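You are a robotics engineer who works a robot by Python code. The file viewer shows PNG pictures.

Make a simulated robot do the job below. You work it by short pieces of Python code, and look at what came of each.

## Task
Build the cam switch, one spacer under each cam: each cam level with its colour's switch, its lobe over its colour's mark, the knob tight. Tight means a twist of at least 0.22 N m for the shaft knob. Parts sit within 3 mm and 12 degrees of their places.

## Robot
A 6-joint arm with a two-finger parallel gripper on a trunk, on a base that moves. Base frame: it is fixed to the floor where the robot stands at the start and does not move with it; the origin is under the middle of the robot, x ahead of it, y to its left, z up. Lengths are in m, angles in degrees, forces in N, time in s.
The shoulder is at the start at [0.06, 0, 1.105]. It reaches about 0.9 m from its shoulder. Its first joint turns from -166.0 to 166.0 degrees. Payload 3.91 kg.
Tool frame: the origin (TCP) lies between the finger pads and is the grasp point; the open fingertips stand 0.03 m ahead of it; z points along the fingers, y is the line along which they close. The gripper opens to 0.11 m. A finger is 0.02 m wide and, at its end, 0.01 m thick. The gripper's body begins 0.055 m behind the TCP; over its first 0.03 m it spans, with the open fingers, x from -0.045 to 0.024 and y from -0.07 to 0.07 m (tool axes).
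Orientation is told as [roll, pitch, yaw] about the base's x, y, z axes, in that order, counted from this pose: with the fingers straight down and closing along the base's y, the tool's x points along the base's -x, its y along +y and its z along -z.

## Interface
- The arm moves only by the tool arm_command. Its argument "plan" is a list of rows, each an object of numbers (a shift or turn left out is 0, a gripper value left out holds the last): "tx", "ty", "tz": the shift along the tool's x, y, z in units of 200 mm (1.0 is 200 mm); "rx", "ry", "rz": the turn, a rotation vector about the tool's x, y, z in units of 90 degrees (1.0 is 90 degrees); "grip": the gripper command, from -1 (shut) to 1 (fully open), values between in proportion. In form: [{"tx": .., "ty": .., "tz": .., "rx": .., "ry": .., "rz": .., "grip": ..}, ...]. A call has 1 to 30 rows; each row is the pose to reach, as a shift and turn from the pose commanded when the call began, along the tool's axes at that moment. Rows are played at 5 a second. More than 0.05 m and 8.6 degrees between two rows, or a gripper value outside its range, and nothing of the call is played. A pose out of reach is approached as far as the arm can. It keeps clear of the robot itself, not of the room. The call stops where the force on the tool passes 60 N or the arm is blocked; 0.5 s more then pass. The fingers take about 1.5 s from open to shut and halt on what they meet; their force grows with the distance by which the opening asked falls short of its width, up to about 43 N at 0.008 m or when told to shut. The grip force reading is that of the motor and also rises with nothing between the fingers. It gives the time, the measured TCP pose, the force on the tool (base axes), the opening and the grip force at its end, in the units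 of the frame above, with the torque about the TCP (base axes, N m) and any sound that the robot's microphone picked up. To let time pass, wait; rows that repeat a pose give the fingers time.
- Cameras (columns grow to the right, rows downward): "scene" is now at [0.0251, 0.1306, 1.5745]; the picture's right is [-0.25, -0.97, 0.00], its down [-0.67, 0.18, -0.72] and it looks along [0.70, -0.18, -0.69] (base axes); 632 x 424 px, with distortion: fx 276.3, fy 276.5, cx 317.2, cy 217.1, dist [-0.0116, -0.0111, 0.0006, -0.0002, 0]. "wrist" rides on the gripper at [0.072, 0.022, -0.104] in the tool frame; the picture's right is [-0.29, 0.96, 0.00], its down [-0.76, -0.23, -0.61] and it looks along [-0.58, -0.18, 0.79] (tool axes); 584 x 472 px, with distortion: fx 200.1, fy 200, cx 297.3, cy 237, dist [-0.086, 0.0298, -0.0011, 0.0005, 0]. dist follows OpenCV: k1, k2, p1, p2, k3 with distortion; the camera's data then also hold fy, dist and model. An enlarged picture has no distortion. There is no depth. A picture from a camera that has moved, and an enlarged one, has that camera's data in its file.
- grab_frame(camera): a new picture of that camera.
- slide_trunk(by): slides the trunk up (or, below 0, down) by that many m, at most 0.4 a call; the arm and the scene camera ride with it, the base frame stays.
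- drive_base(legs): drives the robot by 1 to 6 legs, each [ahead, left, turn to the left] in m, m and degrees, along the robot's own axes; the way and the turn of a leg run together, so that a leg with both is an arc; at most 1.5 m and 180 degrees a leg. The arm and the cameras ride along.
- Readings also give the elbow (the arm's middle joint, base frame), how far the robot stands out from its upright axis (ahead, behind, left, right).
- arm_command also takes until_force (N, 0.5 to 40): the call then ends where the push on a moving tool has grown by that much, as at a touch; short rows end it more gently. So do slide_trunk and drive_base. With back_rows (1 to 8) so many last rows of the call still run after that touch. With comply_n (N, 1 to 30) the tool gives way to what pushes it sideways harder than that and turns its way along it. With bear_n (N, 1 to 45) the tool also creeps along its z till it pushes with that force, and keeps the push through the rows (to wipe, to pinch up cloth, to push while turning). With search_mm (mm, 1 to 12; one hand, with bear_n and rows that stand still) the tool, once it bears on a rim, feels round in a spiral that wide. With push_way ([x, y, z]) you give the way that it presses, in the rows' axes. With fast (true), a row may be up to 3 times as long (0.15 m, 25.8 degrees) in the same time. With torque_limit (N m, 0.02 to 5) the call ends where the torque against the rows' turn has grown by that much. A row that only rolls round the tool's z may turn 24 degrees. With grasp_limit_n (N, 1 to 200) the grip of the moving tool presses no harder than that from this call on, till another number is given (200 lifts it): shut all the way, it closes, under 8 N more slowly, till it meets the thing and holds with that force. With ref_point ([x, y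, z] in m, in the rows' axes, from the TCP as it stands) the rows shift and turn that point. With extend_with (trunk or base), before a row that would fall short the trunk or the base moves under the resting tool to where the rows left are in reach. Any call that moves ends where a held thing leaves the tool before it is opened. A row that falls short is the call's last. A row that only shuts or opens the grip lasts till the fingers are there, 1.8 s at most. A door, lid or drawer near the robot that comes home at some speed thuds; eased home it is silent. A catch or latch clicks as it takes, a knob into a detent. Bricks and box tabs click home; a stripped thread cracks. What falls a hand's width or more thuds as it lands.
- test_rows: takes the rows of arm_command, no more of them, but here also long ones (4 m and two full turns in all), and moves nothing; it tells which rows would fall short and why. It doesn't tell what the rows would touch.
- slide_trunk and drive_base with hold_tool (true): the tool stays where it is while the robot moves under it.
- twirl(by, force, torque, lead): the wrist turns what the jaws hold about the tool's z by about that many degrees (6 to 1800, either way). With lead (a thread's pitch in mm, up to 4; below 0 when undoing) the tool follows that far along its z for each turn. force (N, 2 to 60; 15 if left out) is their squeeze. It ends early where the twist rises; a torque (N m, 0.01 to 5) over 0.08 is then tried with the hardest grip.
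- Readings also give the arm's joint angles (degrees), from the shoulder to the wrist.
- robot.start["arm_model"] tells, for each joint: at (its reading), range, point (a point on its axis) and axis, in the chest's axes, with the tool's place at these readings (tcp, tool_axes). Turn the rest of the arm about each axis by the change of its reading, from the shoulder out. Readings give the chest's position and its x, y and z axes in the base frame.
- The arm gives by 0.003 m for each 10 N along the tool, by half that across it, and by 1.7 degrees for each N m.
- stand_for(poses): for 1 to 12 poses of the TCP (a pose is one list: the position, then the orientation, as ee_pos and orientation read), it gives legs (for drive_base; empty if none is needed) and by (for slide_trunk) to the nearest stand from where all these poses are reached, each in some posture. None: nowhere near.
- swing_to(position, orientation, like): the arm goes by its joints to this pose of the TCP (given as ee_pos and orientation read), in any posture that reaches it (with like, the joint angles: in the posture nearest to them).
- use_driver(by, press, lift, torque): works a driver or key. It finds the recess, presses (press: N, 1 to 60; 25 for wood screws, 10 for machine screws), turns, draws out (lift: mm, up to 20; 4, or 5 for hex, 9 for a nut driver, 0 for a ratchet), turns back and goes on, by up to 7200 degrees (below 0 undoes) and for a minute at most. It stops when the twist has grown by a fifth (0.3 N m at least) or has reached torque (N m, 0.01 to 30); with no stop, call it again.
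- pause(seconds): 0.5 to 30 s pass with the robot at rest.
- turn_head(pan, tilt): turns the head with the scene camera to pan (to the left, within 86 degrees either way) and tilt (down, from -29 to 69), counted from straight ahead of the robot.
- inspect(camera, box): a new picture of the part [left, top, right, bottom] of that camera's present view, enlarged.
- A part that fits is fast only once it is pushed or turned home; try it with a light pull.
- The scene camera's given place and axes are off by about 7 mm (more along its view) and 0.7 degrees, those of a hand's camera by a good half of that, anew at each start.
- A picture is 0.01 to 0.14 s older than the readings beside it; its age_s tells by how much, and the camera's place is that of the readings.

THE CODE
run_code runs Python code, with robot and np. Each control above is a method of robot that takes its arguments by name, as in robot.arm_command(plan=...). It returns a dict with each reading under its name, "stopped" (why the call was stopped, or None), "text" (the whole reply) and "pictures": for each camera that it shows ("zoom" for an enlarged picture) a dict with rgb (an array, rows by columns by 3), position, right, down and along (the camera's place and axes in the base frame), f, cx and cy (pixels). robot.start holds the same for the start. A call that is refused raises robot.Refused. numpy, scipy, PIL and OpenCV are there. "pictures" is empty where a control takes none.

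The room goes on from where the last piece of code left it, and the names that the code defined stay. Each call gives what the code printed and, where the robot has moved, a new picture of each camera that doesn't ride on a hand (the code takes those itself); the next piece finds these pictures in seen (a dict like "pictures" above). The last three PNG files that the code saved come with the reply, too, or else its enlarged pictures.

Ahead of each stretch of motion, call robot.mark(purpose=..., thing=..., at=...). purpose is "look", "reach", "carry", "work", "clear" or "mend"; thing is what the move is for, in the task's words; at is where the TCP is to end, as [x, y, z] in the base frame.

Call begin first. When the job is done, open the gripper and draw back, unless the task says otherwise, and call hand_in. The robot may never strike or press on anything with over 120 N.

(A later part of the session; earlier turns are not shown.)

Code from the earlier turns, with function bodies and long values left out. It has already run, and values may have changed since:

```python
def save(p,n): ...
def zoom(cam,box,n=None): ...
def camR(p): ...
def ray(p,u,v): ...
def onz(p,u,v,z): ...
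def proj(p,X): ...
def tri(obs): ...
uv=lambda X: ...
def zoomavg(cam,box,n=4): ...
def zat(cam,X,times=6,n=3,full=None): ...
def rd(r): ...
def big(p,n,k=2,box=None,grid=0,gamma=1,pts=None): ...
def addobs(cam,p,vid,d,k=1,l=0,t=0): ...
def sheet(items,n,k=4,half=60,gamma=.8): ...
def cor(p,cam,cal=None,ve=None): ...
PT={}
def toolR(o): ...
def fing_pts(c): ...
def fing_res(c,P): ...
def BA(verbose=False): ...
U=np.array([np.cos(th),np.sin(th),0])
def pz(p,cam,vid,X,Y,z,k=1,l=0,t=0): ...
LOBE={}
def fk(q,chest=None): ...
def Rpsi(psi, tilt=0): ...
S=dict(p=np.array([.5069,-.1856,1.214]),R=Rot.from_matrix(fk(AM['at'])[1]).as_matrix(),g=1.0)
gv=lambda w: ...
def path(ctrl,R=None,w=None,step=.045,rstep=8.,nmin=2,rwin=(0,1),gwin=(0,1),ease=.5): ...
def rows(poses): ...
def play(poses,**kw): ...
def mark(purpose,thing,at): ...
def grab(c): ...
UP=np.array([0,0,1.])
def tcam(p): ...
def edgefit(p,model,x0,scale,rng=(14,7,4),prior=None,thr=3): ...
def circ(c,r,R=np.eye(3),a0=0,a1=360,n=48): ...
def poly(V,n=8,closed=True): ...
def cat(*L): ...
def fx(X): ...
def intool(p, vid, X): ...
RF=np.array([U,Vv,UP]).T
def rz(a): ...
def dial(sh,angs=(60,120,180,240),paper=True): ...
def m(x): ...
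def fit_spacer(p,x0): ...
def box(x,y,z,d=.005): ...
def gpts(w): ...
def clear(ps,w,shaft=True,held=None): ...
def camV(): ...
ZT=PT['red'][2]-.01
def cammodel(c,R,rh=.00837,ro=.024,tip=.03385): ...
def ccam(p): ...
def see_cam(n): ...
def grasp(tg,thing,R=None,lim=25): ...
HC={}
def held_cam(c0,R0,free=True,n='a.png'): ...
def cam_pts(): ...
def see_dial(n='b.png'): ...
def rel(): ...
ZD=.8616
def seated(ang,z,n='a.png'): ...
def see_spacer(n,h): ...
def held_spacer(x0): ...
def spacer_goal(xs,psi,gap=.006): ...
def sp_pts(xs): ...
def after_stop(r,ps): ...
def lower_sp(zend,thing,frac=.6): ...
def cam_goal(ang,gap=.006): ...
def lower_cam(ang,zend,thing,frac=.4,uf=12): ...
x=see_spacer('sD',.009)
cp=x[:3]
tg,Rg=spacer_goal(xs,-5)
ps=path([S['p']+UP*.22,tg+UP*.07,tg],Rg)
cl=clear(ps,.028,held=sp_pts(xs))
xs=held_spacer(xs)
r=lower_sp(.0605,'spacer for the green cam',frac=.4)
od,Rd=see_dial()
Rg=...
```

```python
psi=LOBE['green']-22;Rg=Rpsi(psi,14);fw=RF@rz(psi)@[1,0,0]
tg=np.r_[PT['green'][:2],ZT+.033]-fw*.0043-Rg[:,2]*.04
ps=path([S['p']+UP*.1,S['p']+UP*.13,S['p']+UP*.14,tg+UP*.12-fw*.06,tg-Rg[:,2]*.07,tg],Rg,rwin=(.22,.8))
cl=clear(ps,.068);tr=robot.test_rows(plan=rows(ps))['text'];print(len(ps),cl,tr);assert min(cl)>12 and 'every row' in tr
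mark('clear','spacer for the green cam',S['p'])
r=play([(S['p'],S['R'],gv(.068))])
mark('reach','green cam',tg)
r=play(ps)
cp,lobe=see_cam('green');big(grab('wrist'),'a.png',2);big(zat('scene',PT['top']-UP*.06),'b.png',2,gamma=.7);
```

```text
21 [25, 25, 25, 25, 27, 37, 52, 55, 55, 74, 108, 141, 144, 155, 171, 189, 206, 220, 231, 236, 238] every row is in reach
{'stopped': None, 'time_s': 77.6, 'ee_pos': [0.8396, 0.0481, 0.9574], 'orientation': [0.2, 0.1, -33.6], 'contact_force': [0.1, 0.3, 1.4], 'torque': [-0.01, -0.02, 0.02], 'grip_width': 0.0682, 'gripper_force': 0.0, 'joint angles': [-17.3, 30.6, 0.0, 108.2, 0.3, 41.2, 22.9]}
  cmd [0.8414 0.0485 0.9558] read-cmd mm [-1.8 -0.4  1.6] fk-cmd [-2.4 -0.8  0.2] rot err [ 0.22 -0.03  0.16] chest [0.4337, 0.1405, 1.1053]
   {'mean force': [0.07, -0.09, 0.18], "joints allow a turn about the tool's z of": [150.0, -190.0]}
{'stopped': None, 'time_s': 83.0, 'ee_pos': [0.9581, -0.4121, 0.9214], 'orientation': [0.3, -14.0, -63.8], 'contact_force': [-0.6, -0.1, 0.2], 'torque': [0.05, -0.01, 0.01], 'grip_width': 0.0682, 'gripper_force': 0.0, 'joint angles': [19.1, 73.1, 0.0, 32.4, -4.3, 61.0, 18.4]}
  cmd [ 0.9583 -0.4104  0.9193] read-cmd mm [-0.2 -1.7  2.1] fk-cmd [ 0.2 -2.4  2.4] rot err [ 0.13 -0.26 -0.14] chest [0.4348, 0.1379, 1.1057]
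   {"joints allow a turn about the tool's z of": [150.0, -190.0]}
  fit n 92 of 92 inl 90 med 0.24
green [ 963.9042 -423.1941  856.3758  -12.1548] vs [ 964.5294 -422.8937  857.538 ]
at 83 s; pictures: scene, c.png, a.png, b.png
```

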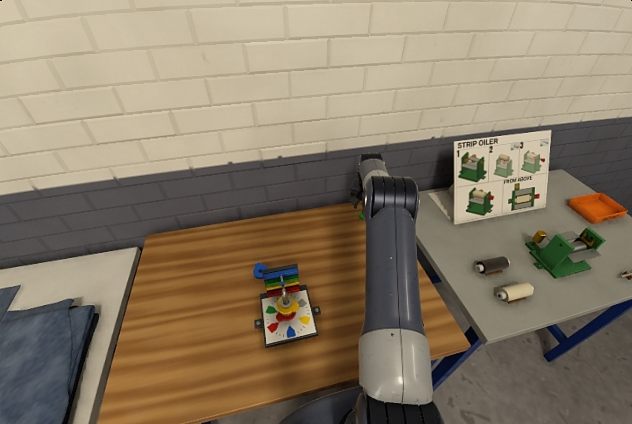

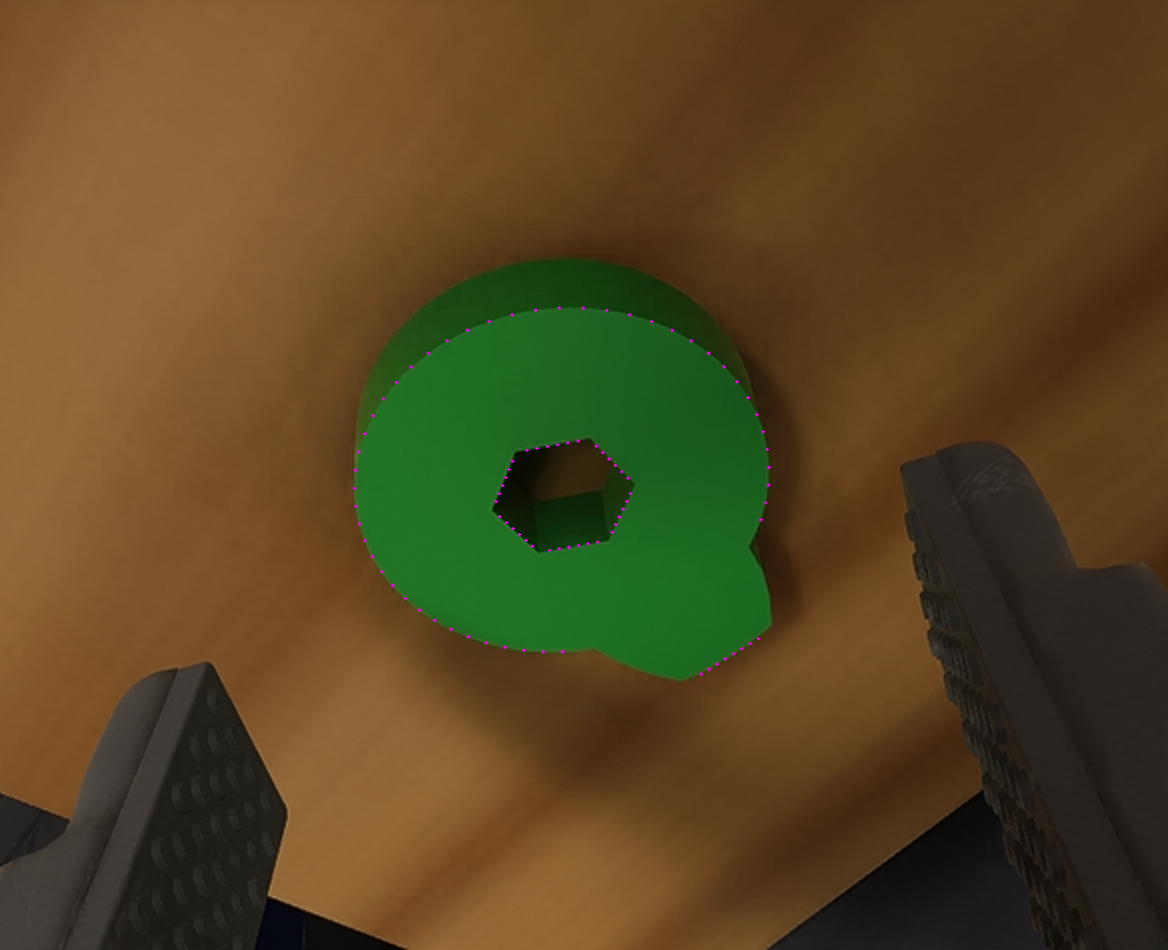

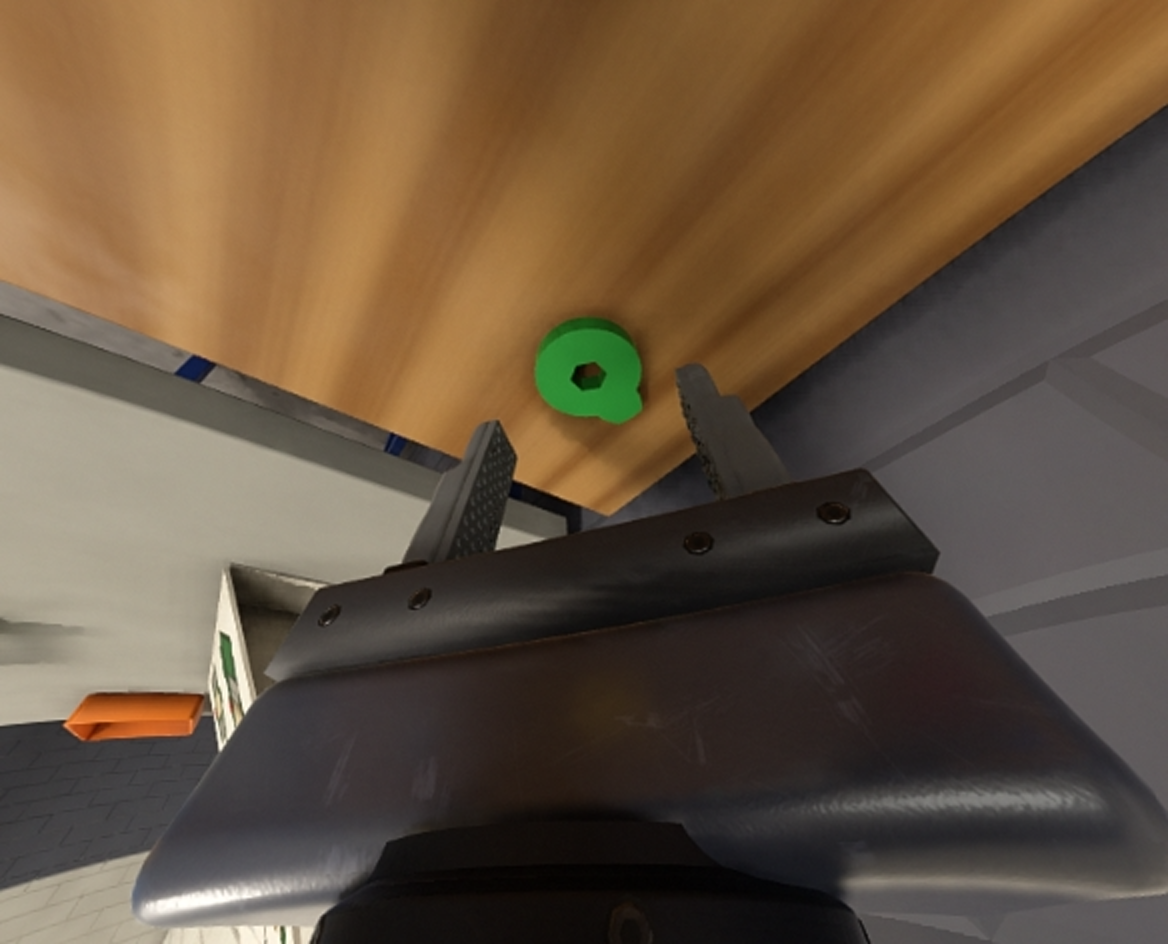

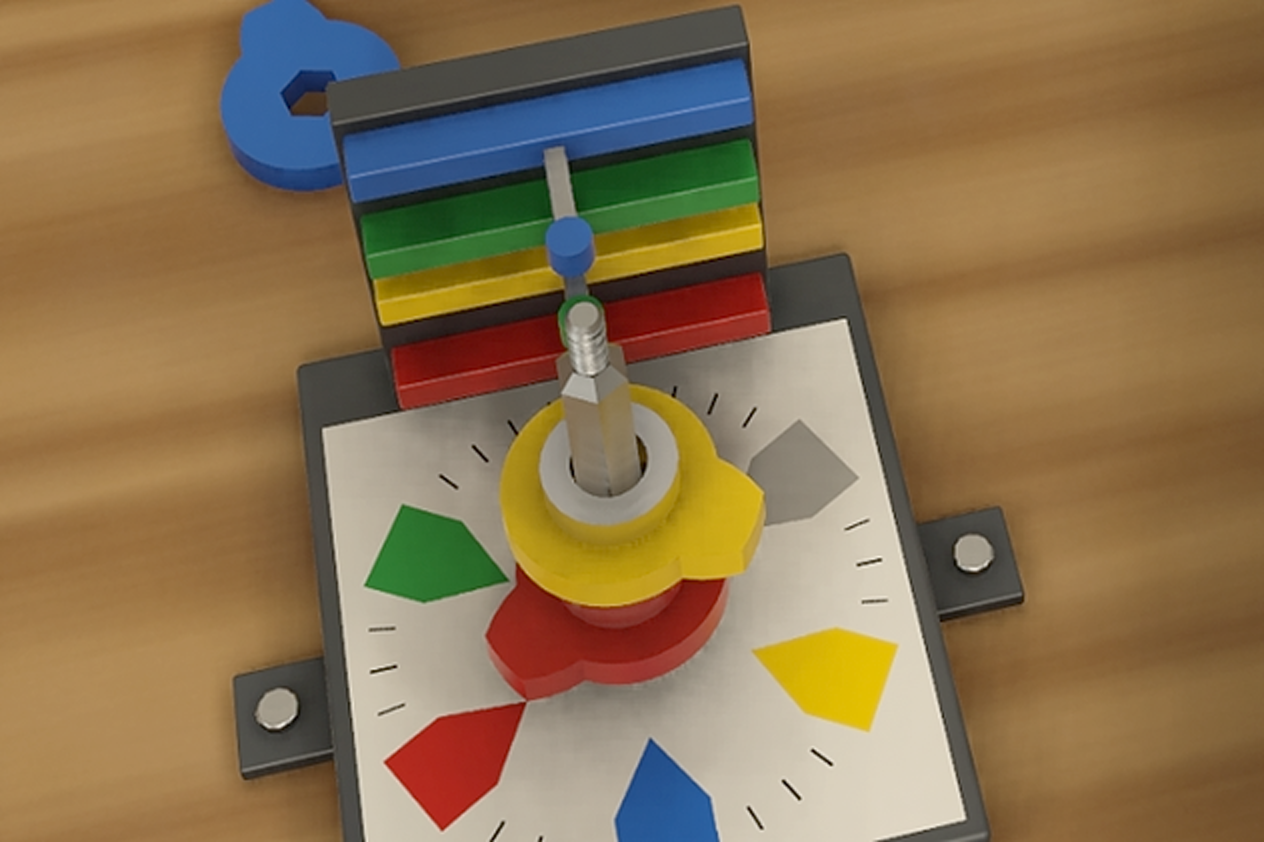

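```python
g=np.r_[cp[:2],cp[2]-.01+.0334]-fw*.0043
r=grasp(g,'green cam')
held_cam(S['R'].T@(cp-S['p']),S['R'].T@RF@rz(lobe));print('normal in world',S['R']@HC['R'][:,2])
assert .044<r['grip_width']<.049 and abs(HC['c'][0])<.005
tg,Rg=cam_goal(60)
ps=path([S['p']-S['R'][:,2]*.1,S['p']+UP*.2-fw*.12,tg+UP*.08,tg],Rg,rwin=(.15,.92))
cl=clear(ps,.047,held=cam_pts());tr=robot.test_rows(plan=rows(ps+[(tg-UP*.065,Rg,None)]))['text'];print(len(ps),cl,tr);assert min(cl[:-2])>14 and 'every row' in tr
mark('carry','green cam',tg)
r=play(ps)
held_cam(HC['c'],HC['R']);od,Rd=see_dial();rel()
```

```text
{'stopped': None, 'time_s': 85.5, 'ee_pos': [0.9609, -0.4211, 0.8819], 'orientation': [0.1, -13.8, -63.8], 'contact_force': [-0.9, 0.2, -0.5], 'torque': [-0.02, -0.03, -0.01], 'grip_width': 0.047, 'gripper_force': 23.8, 'joint angles': [19.5, 78.7, 0.0, 27.8, -4.3, 60.3, 18.0]}
  cmd [ 0.962  -0.4193  0.8798] read-cmd mm [-1.1 -1.8  2.1] fk-cmd [-1.5 -2.8  2.3] rot err [ 0.22  0.   -0.19] chest [0.4348, 0.1378, 1.1057]
   {"joints allow a turn about the tool's z of": [150.0, -190.0]}
  fit n 92 of 92 inl 85 med 0.29
  fit n 89 of 92 inl 86 med 0.25
cam in tool [ 1.0861 -0.2603 23.7983] normal [-0.2394  0.0034 -0.9709] lobe 23.250160013449783
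normal in world [0.0019 0.0038 1.    ]
20 [234, 235, 232, 224, 212, 198, 184, 173, 167, 156, 119, 87, 66, 59, 56, 44, 36, 29, 18, 5] every row is in reach
{'stopped': None, 'time_s': 90.5, 'ee_pos': [0.8347, 0.0465, 1.0287], 'orientation': [0.0, -13.8, 8.5], 'contact_force': [0.0, -0.2, -0.4], 'torque': [0.0, 0.02, -0.01], 'grip_width': 0.0469, 'gripper_force': 23.8, 'joint angles': [-14.2, 15.5, 0.0, 114.0, 8.5, 38.0, -28.2]}
  cmd [0.8361 0.0484 1.028 ] read-cmd mm [-1.4 -1.9  0.7] fk-cmd [-0.  -1.7 -1.2] rot err [-0.2   0.02 -0.1 ] chest [0.4347, 0.1399, 1.104]
   {"joints allow a turn about the tool's z of": [200.0, -140.0]}
  fit n 90 of 92 inl 85 med 0.31
  fit n 89 of 92 inl 86 med 0.27
cam in tool [ 1.175  -0.2178 23.6899] normal [-0.2417  0.0035 -0.9704] lobe 23.357870755640036
  fit n 207 of 222 inl 209 med 0.02
dial [ 33.584    0.465  162.2665  -0.5021  -0.4732  -4.7722] hex top in tool [ 8.0155  0.8962 58.3672]
cam in fixture mm [ -0.5538  -1.9937 142.3025] lobe 59.821851605724845 normal [0.0026 0.0012 1.    ]
at 91 s; pictures: scene, a.png, b.png
```

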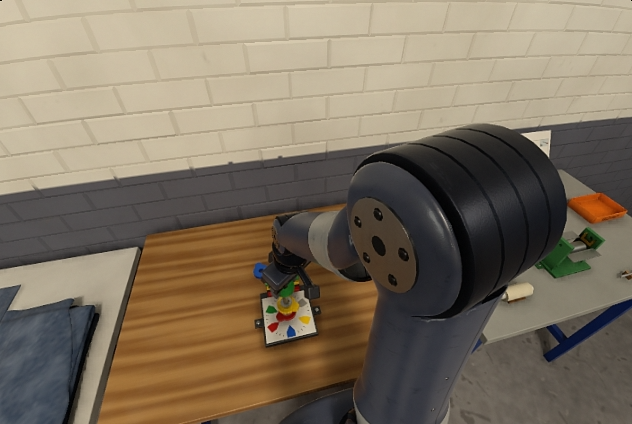

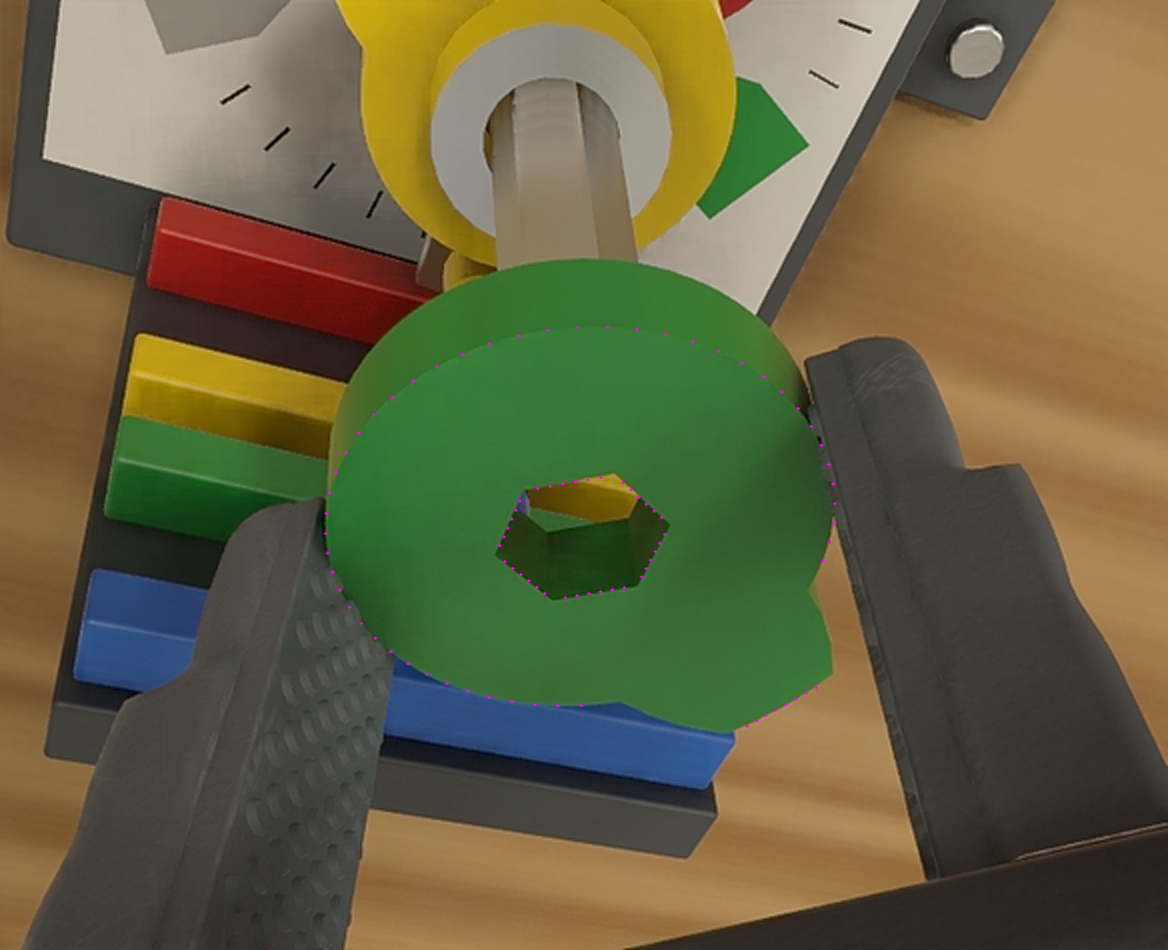

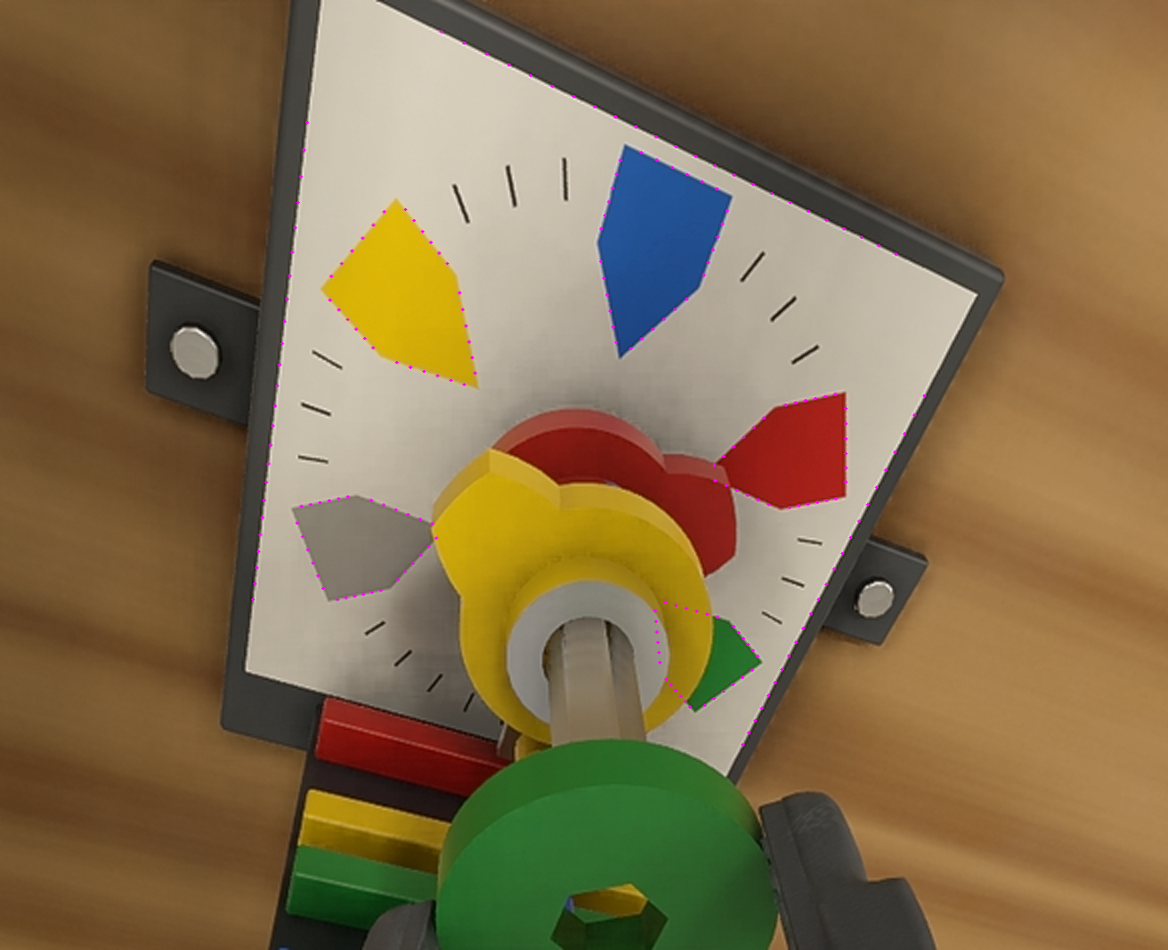

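```python
r=lower_cam(60,.080,'green cam',frac=.4)
od,Rd=see_dial();rel();big(grab('wrist'),'a.png',3,box=[150,10,450,290]);
```

```text
clear 5
{'stopped': None, 'time_s': 93.5, 'ee_pos': [0.8361, 0.0473, 0.9665], 'orientation': [0.2, -13.6, 8.3], 'contact_force': [0.4, -0.3, -0.4], 'torque': [0.03, -0.04, -0.01], 'grip_width': 0.0469, 'gripper_force': 24.4, 'joint angles': [-14.4, 24.7, 0.0, 117.1, 11.9, 25.8, -32.0]}
  cmd [0.8367 0.049  0.9657] read-cmd mm [-0.6 -1.7  0.8] fk-cmd [ 0.3 -1.5 -0.2] rot err [-0.04  0.25 -0.44] chest [0.4348, 0.1399, 1.104]
   {"joints allow a turn about the tool's z of": [200.0, -140.0]}
  fit n 185 of 222 inl 187 med 0.02
dial [ 19.8141  -0.4409 102.2488  -1.9854  -0.9263  -7.8318] hex top in tool [-5.7064 -0.0857 -1.6626]
cam in fixture mm [-0.4803 -0.4193 80.7376] lobe 59.80947781502498 normal [0.0025 0.0021 1.    ]
at 94 s; pictures: scene, b.png, a.png
```

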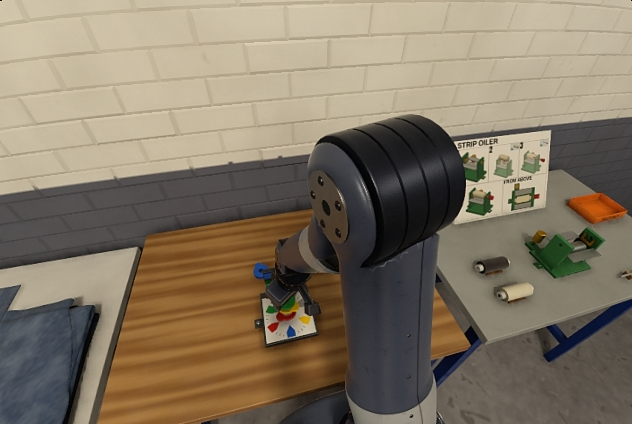

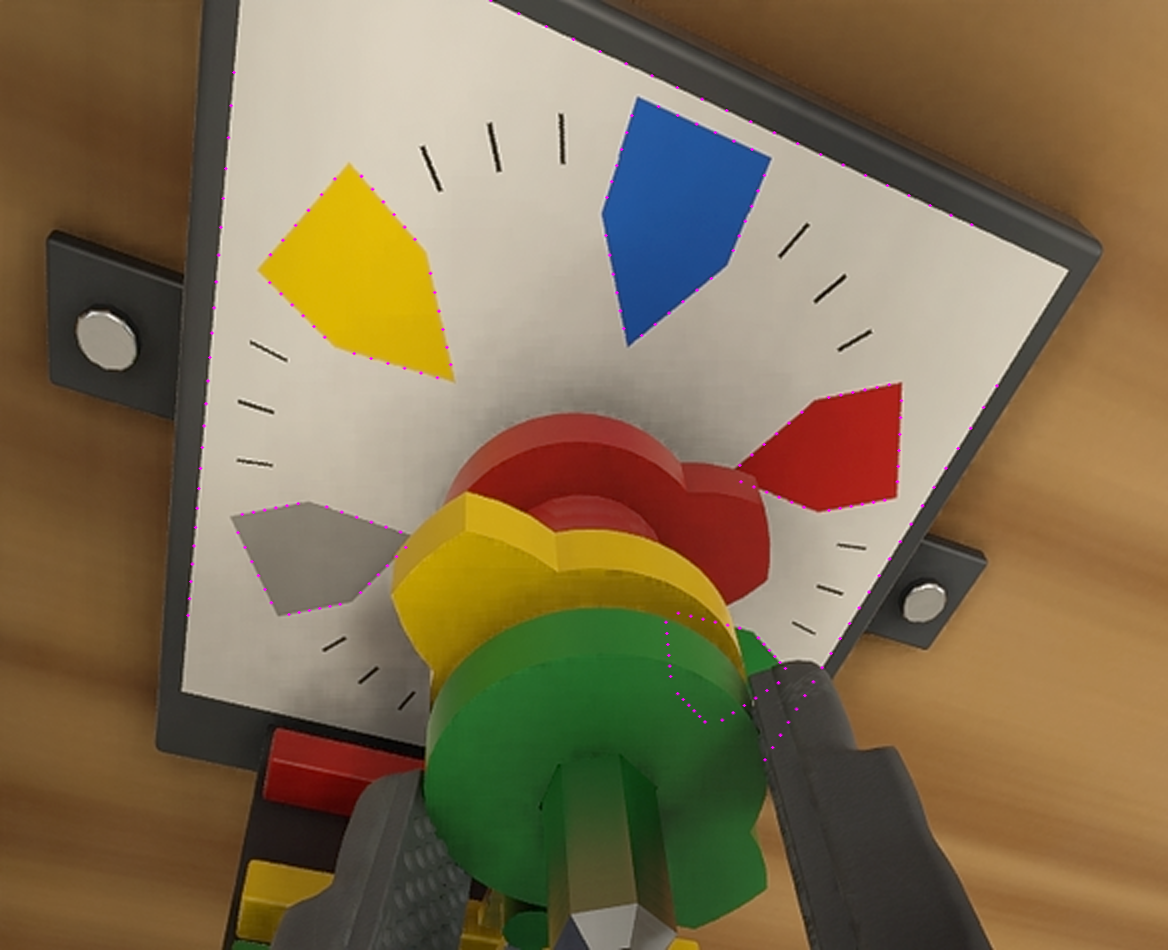

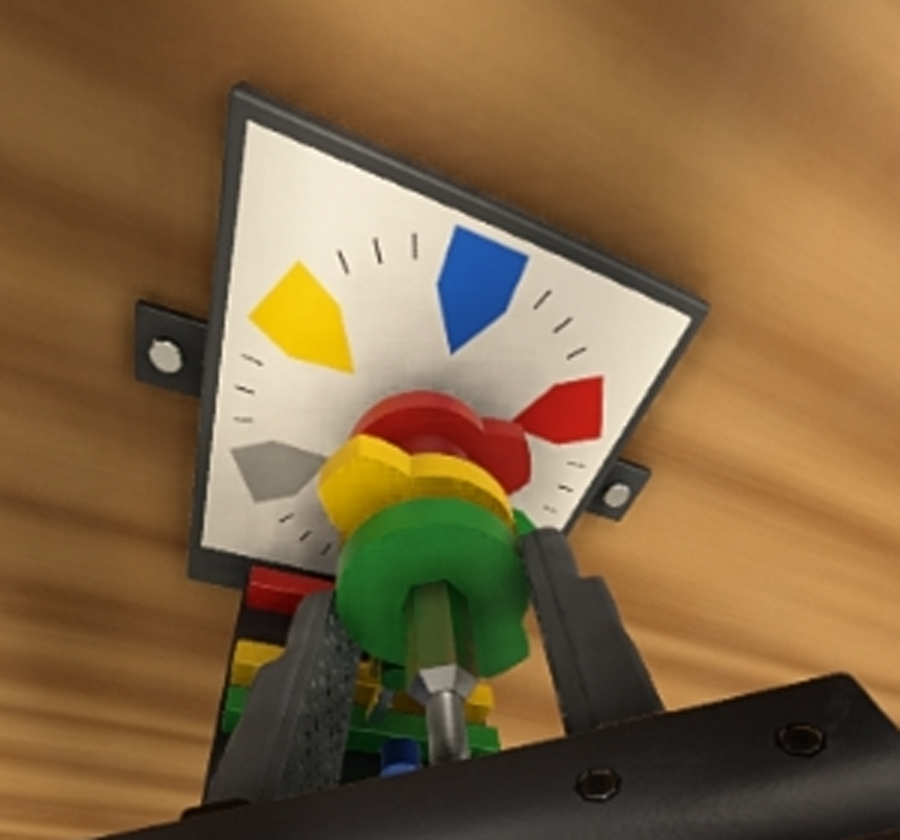

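```python
tg=np.r_[PT['sB'][:2],PT['sB'][2]+.055]
ps=path([S['p']+UP*.08-U*.004,S['p']+UP*.11-U*.008,S['p']+UP*.12-U*.02,tg+UP*.15,tg+UP*.08,tg],Rpsi(25),rwin=(.25,.85))
cl=clear(ps,.057);print(len(ps),cl);assert min(cl)>=6
mark('clear','green cam',S['p'])
r=play([(S['p'],S['R'],gv(.057))])
od,Rd=see_dial();seated(60,.0805);print('shaft in cmd frame',S['p']+S['R']@od)
mark('reach','spacer for the blue cam',tg)
r=play(ps)
x=see_spacer('sB',.021)
K8=ccam(zat('wrist',PT['knob']-UP*.005,times=3));big(K8,'b.png',2,gamma=.5);
```

```text
17 [8, 9, 13, 20, 34, 47, 66, 99, 127, 157, 188, 205, 220, 230, 235, 228, 219]
{'stopped': None, 'time_s': 94.1, 'ee_pos': [0.8351, 0.0482, 0.9678], 'orientation': [0.0, -13.6, 9.0], 'contact_force': [0.3, -0.5, -0.3], 'torque': [-0.01, -0.05, 0.01], 'grip_width': 0.057, 'gripper_force': 0.1, 'joint angles': [-14.4, 24.5, 0.0, 117.2, 12.0, 26.0, -32.6]}
  cmd [0.8367 0.049  0.9657] read-cmd mm [-1.6 -0.8  2.1] fk-cmd [-0.6 -0.9  0.5] rot err [-0.23  0.22  0.22] chest [0.4348, 0.14, 1.104]
   {'mean force': [0.07, 0.19, -0.27], "joints allow a turn about the tool's z of": [200.0, -140.0]}
  fit n 190 of 222 inl 193 med 0.02
dial [ 19.214   -0.7419 103.1594  -0.3925  -1.0089   1.2364] hex top in tool [-6.3011 -0.4531 -0.7536]
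  fit n 51 of 56 inl 48 med 0.06
seated [-0.3425 -0.2278 80.0511 60.1289]
shaft in cmd frame [0.8427 0.0495 0.8609]
{'stopped': None, 'time_s': 98.5, 'ee_pos': [0.6684, -0.2763, 0.9235], 'orientation': [0.1, 0.1, -3.8], 'contact_force': [0.0, 0.2, 0.3], 'torque': [0.0, -0.01, -0.01], 'grip_width': 0.057, 'gripper_force': 0.1, 'joint angles': [37.0, 42.0, 0.0, 95.1, -0.2, 43.1, -60.7]}
  cmd [ 0.6688 -0.2742  0.9237] read-cmd mm [-0.4 -2.1 -0.2] fk-cmd [-1.2 -2.   0.2] rot err [ 0.11  0.09 -0.04] chest [0.4331, 0.1386, 1.1051]
   {"joints allow a turn about the tool's z of": [230.0, -110.0]}
  fit n 96 of 96 inl 96 med 0.29
  fit n 116 of 116 inl 116 med 0.01
sB [ 669.5344 -273.6482  867.7551   20.7403] vs [ 668.8407 -274.2432  868.6827]
at 99 s; pictures: scene, a.png, c.png, b.png
```

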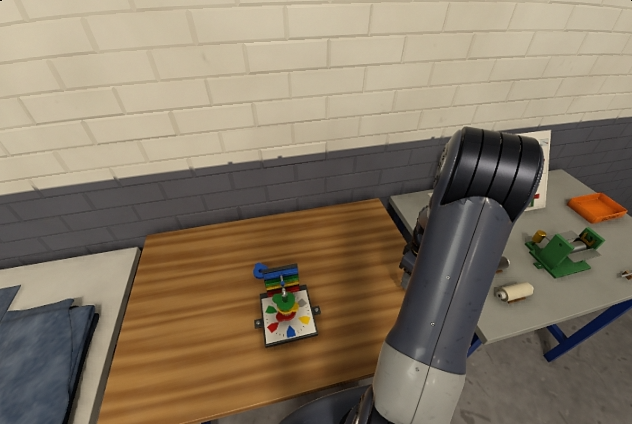

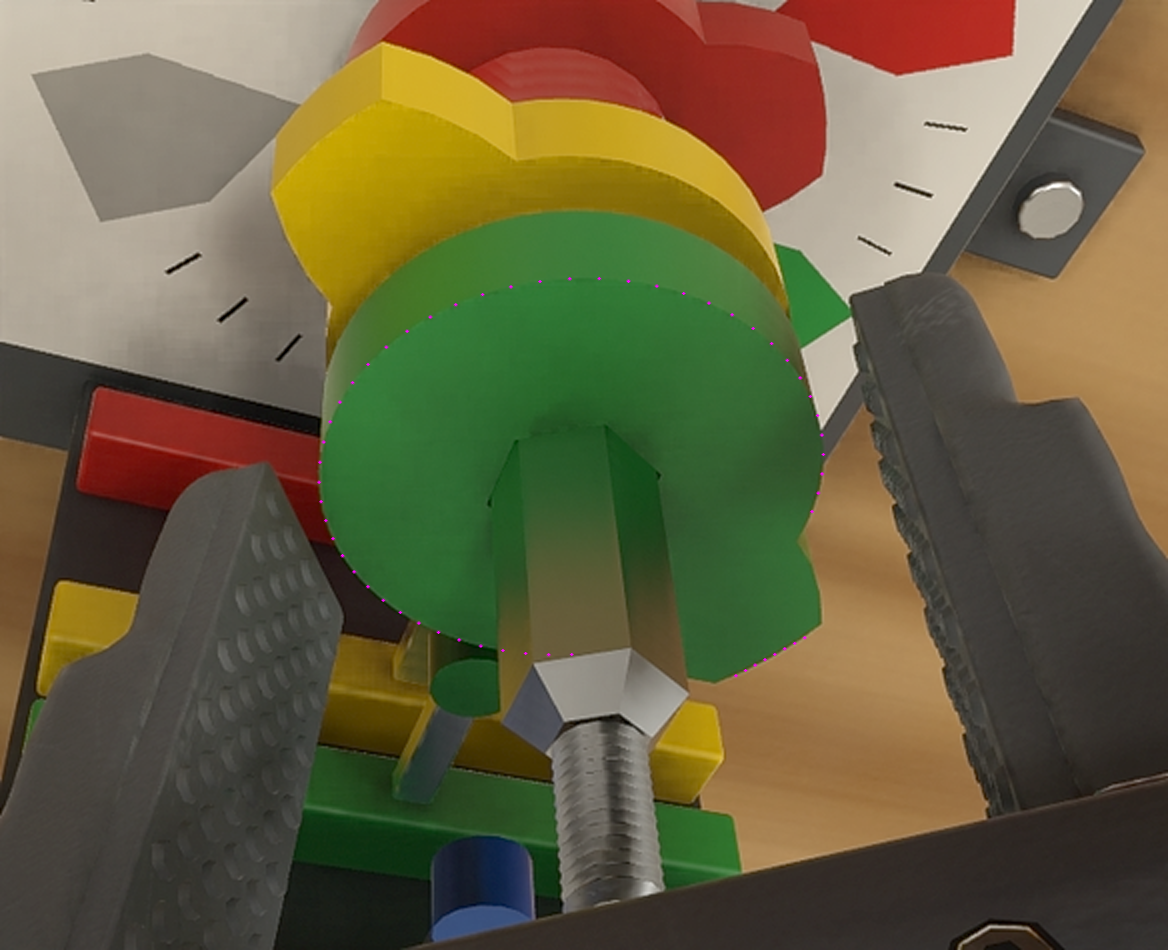

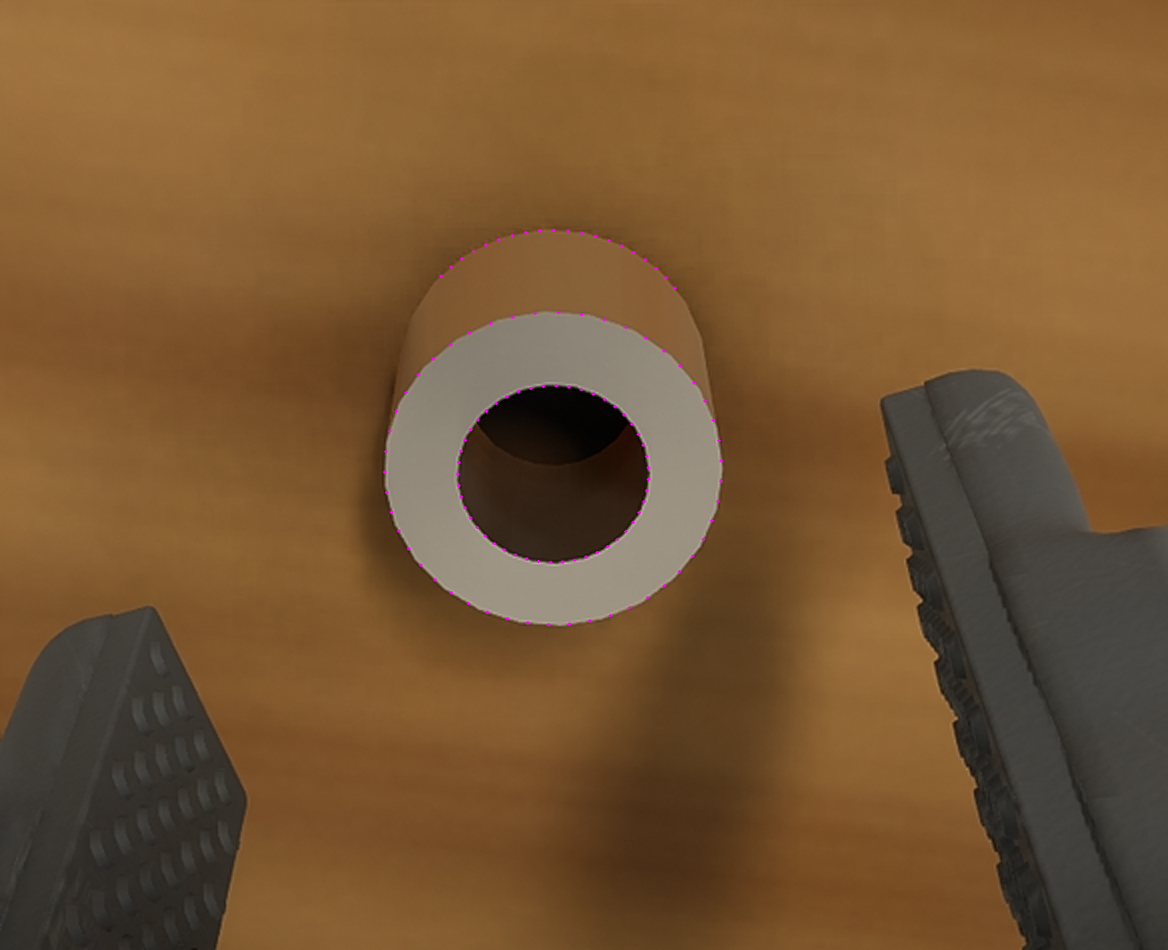

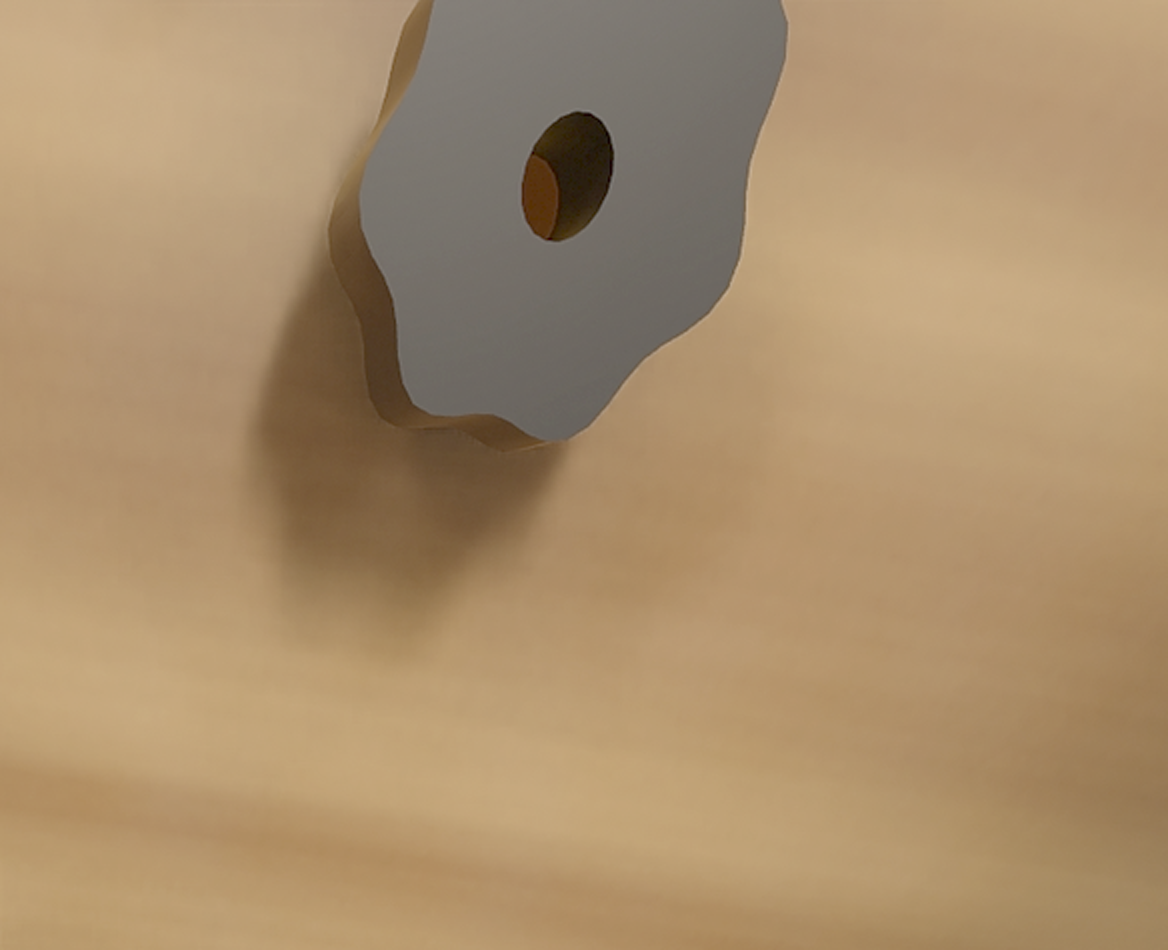

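```python
cp=x[:3]
r=grasp(cp+UP*.016,'spacer for the blue cam')
xs=held_spacer([*(S['R'].T@(cp-S['p'])),.021])
assert .025<r['grip_width']<.031 and abs(xs[0])<.004
SHAFT=np.array([.8409,.049])
tg,Rg=spacer_goal(xs,25)
ps=path([S['p']+UP*.22,tg+UP*.07,tg],Rg)
cl=clear(ps,.028,held=sp_pts(xs));print(len(ps),cl);assert min(cl[:-2])>14
mark('carry','spacer for the blue cam',tg)
r=play(ps)
xs=held_spacer(xs);od,Rd=see_dial();print('spacer in fixture',Rd.T@(xs[:3]+[0,0,xs[3]]-od)*1e3,Rd[:,2])
```

```text
{'stopped': None, 'time_s': 100.9, 'ee_pos': [0.6688, -0.2744, 0.8841], 'orientation': [-0.1, 0.0, -3.9], 'contact_force': [0.6, 0.1, 0.1], 'torque': [0.0, -0.02, -0.01], 'grip_width': 0.0277, 'gripper_force': 22.8, 'joint angles': [36.8, 47.0, 0.0, 95.5, -0.1, 37.5, -60.7]}
  cmd [ 0.6695 -0.2736  0.8838] read-cmd mm [-0.7 -0.8  0.3] fk-cmd [-0.7 -1.2  1.5] rot err [-0.1   0.01 -0.14] chest [0.4331, 0.1385, 1.1051]
   {"joints allow a turn about the tool's z of": [230.0, -110.0]}
  fit n 121 of 128 inl 119 med 0.25
spacer [ 0.4462 -0.3507 17.1354 20.887 ]
16 [203, 209, 216, 220, 209, 195, 179, 162, 130, 104, 82, 59, 41, 29, 19, 5]
{'stopped': None, 'time_s': 105.2, 'ee_pos': [0.8402, 0.0498, 1.0335], 'orientation': [-0.1, 0.1, -3.9], 'contact_force': [1.0, -0.2, -1.0], 'torque': [0.0, -0.01, -0.01], 'grip_width': 0.0277, 'gripper_force': 22.6, 'joint angles': [-17.7, 20.9, 0.0, 104.1, -0.1, 55.0, -6.1]}
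  cmd [0.8414 0.0493 1.0326] read-cmd mm [-1.2  0.5  0.9] fk-cmd [-0.8 -1.8  1.5] rot err [-0.09  0.11 -0.14] chest [0.4333, 0.1391, 1.1058]
   {"joints allow a turn about the tool's z of": [170.0, -160.0]}
  fit n 121 of 128 inl 118 med 0.26
spacer [ 0.4196 -0.3368 17.0377 20.9004]
  fit n 206 of 222 inl 206 med 0.0
dial [  1.035   -0.6092 171.1788   0.2593  -0.0743  -5.3365] hex top in tool [ 1.043  -0.5815 64.1788]
spacer in fixture [  0.4688   0.4774 133.2407] [ 0.0001  0.0003 -1.    ]
at 105 s; pictures: scene, a.png, b.png
```

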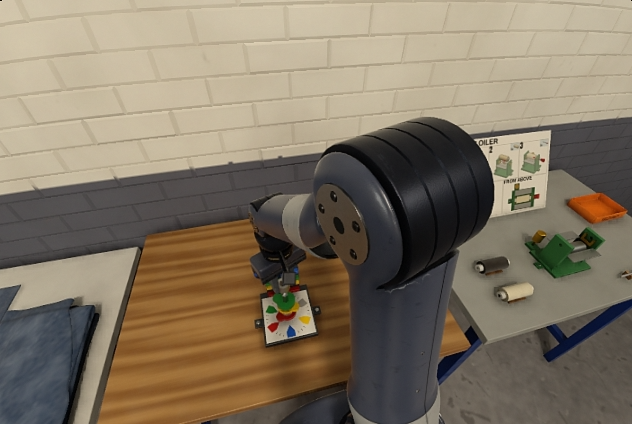

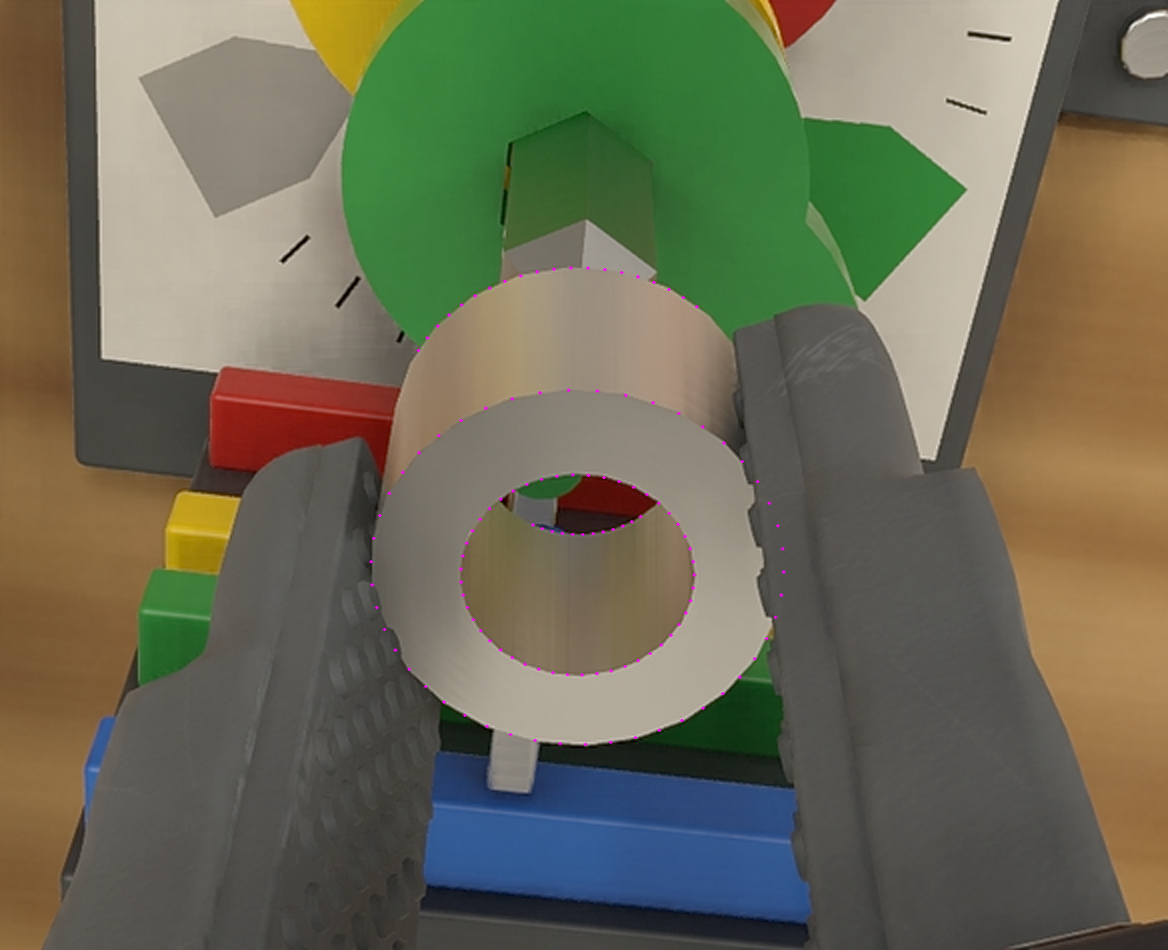

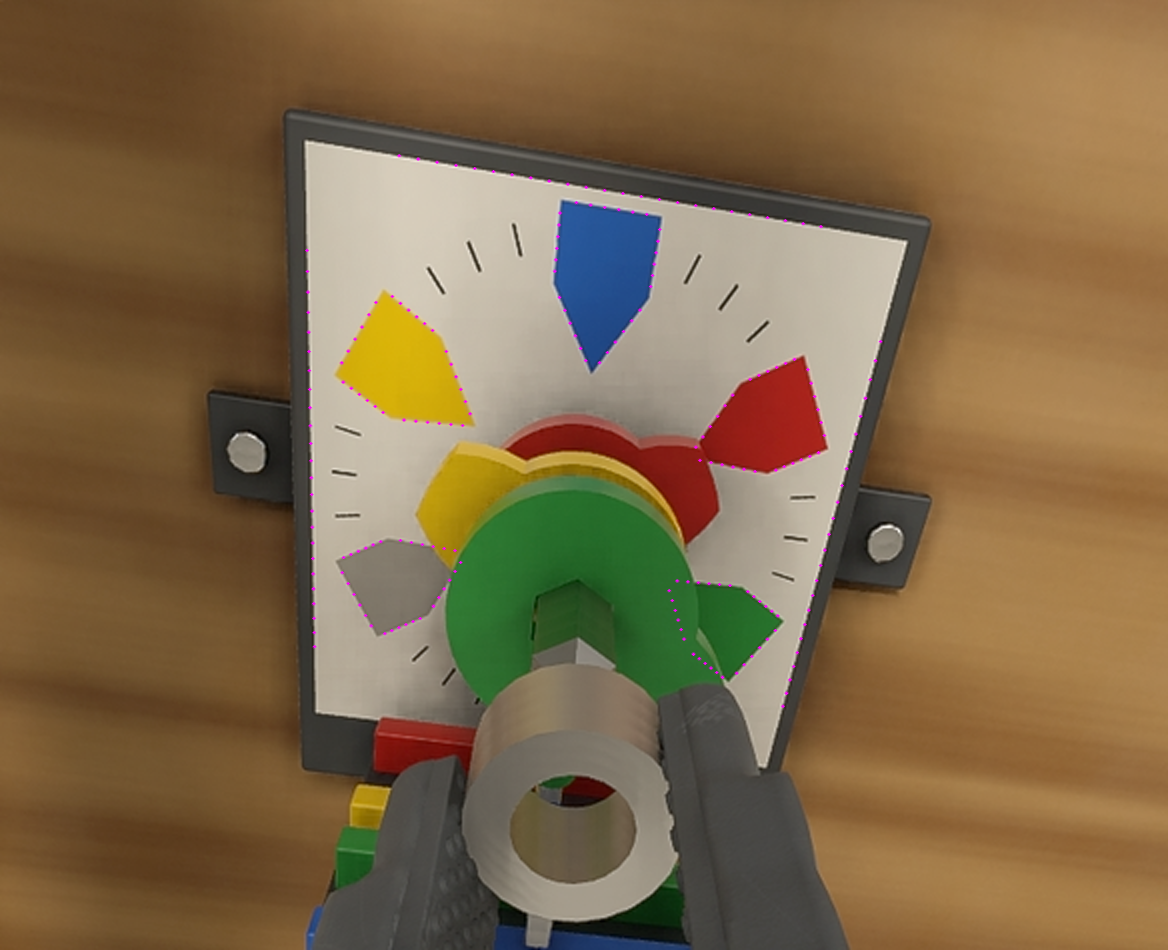

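```python
r=lower_sp(.0797,'spacer for the blue cam',frac=.4)
od,Rd=see_dial();print('spacer in fixture',Rd.T@(xs[:3]+[0,0,xs[3]]-od)*1e3,Rd[:,2])
PT['blue']=np.array([1.0153,.0197,PT['red'][2]])
tg=np.r_[PT['blue'][:2],ZT+.07];psi=LOBE['blue']+155
ps=path([S['p']+UP*.07,S['p']+UP*.11,S['p']+UP*.12,tg+UP*.19,tg+UP*.13,tg],Rpsi(psi),rwin=(.12,.88),ease=.3)
print(len(ps),clear(ps+[(tg-UP*.04,ps[-1][1],None)],.068),robot.test_rows(plan=rows(ps))['text'])
ST=zat('wrist',np.r_[SHAFT,ZD+.118],times=6);STf=(od.copy(),Rd.copy());big(ST,'a.png',3,box=[150,80,440,400],pts=proj(tcam(ST),[od+Rd@[0,0,z] for z in(.107,.111,.127)]));
```

```text
clear 10
{'stopped': None, 'time_s': 107.8, 'ee_pos': [0.8404, 0.0483, 0.9795], 'orientation': [0.0, 0.1, -3.9], 'contact_force': [0.8, 1.1, -0.8], 'torque': [0.03, 0.02, -0.01], 'grip_width': 0.0277, 'gripper_force': 22.6, 'joint angles': [-17.5, 27.3, 0.0, 107.1, 0.0, 45.6, -6.4]}
  cmd [0.8411 0.0492 0.9791] read-cmd mm [-0.7 -0.9  0.4] fk-cmd [-1.  -2.5  2.2] rot err [ 0.01  0.1  -0.14] chest [0.4335, 0.1392, 1.1058]
   {"joints allow a turn about the tool's z of": [180.0, -160.0]}
  fit n 198 of 222 inl 200 med 0.01
dial [ -0.1798   0.3123 118.1465   0.5892  -0.5385  -5.2944] hex top in tool [-0.122   0.3752 11.1465]
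spacer in fixture [-0.2143 -0.8649 80.2083] [ 0.0005  0.0006 -1.    ]
24 [20, 20, 21, 23, 26, 34, 45, 54, 61, 64, 67, 68, 59, 48, 39, 37, 40, 46, 52, 46, 41, 35, 32, 31, 31] every row is in reach
at 108 s; pictures: scene, b.png, a.png
```

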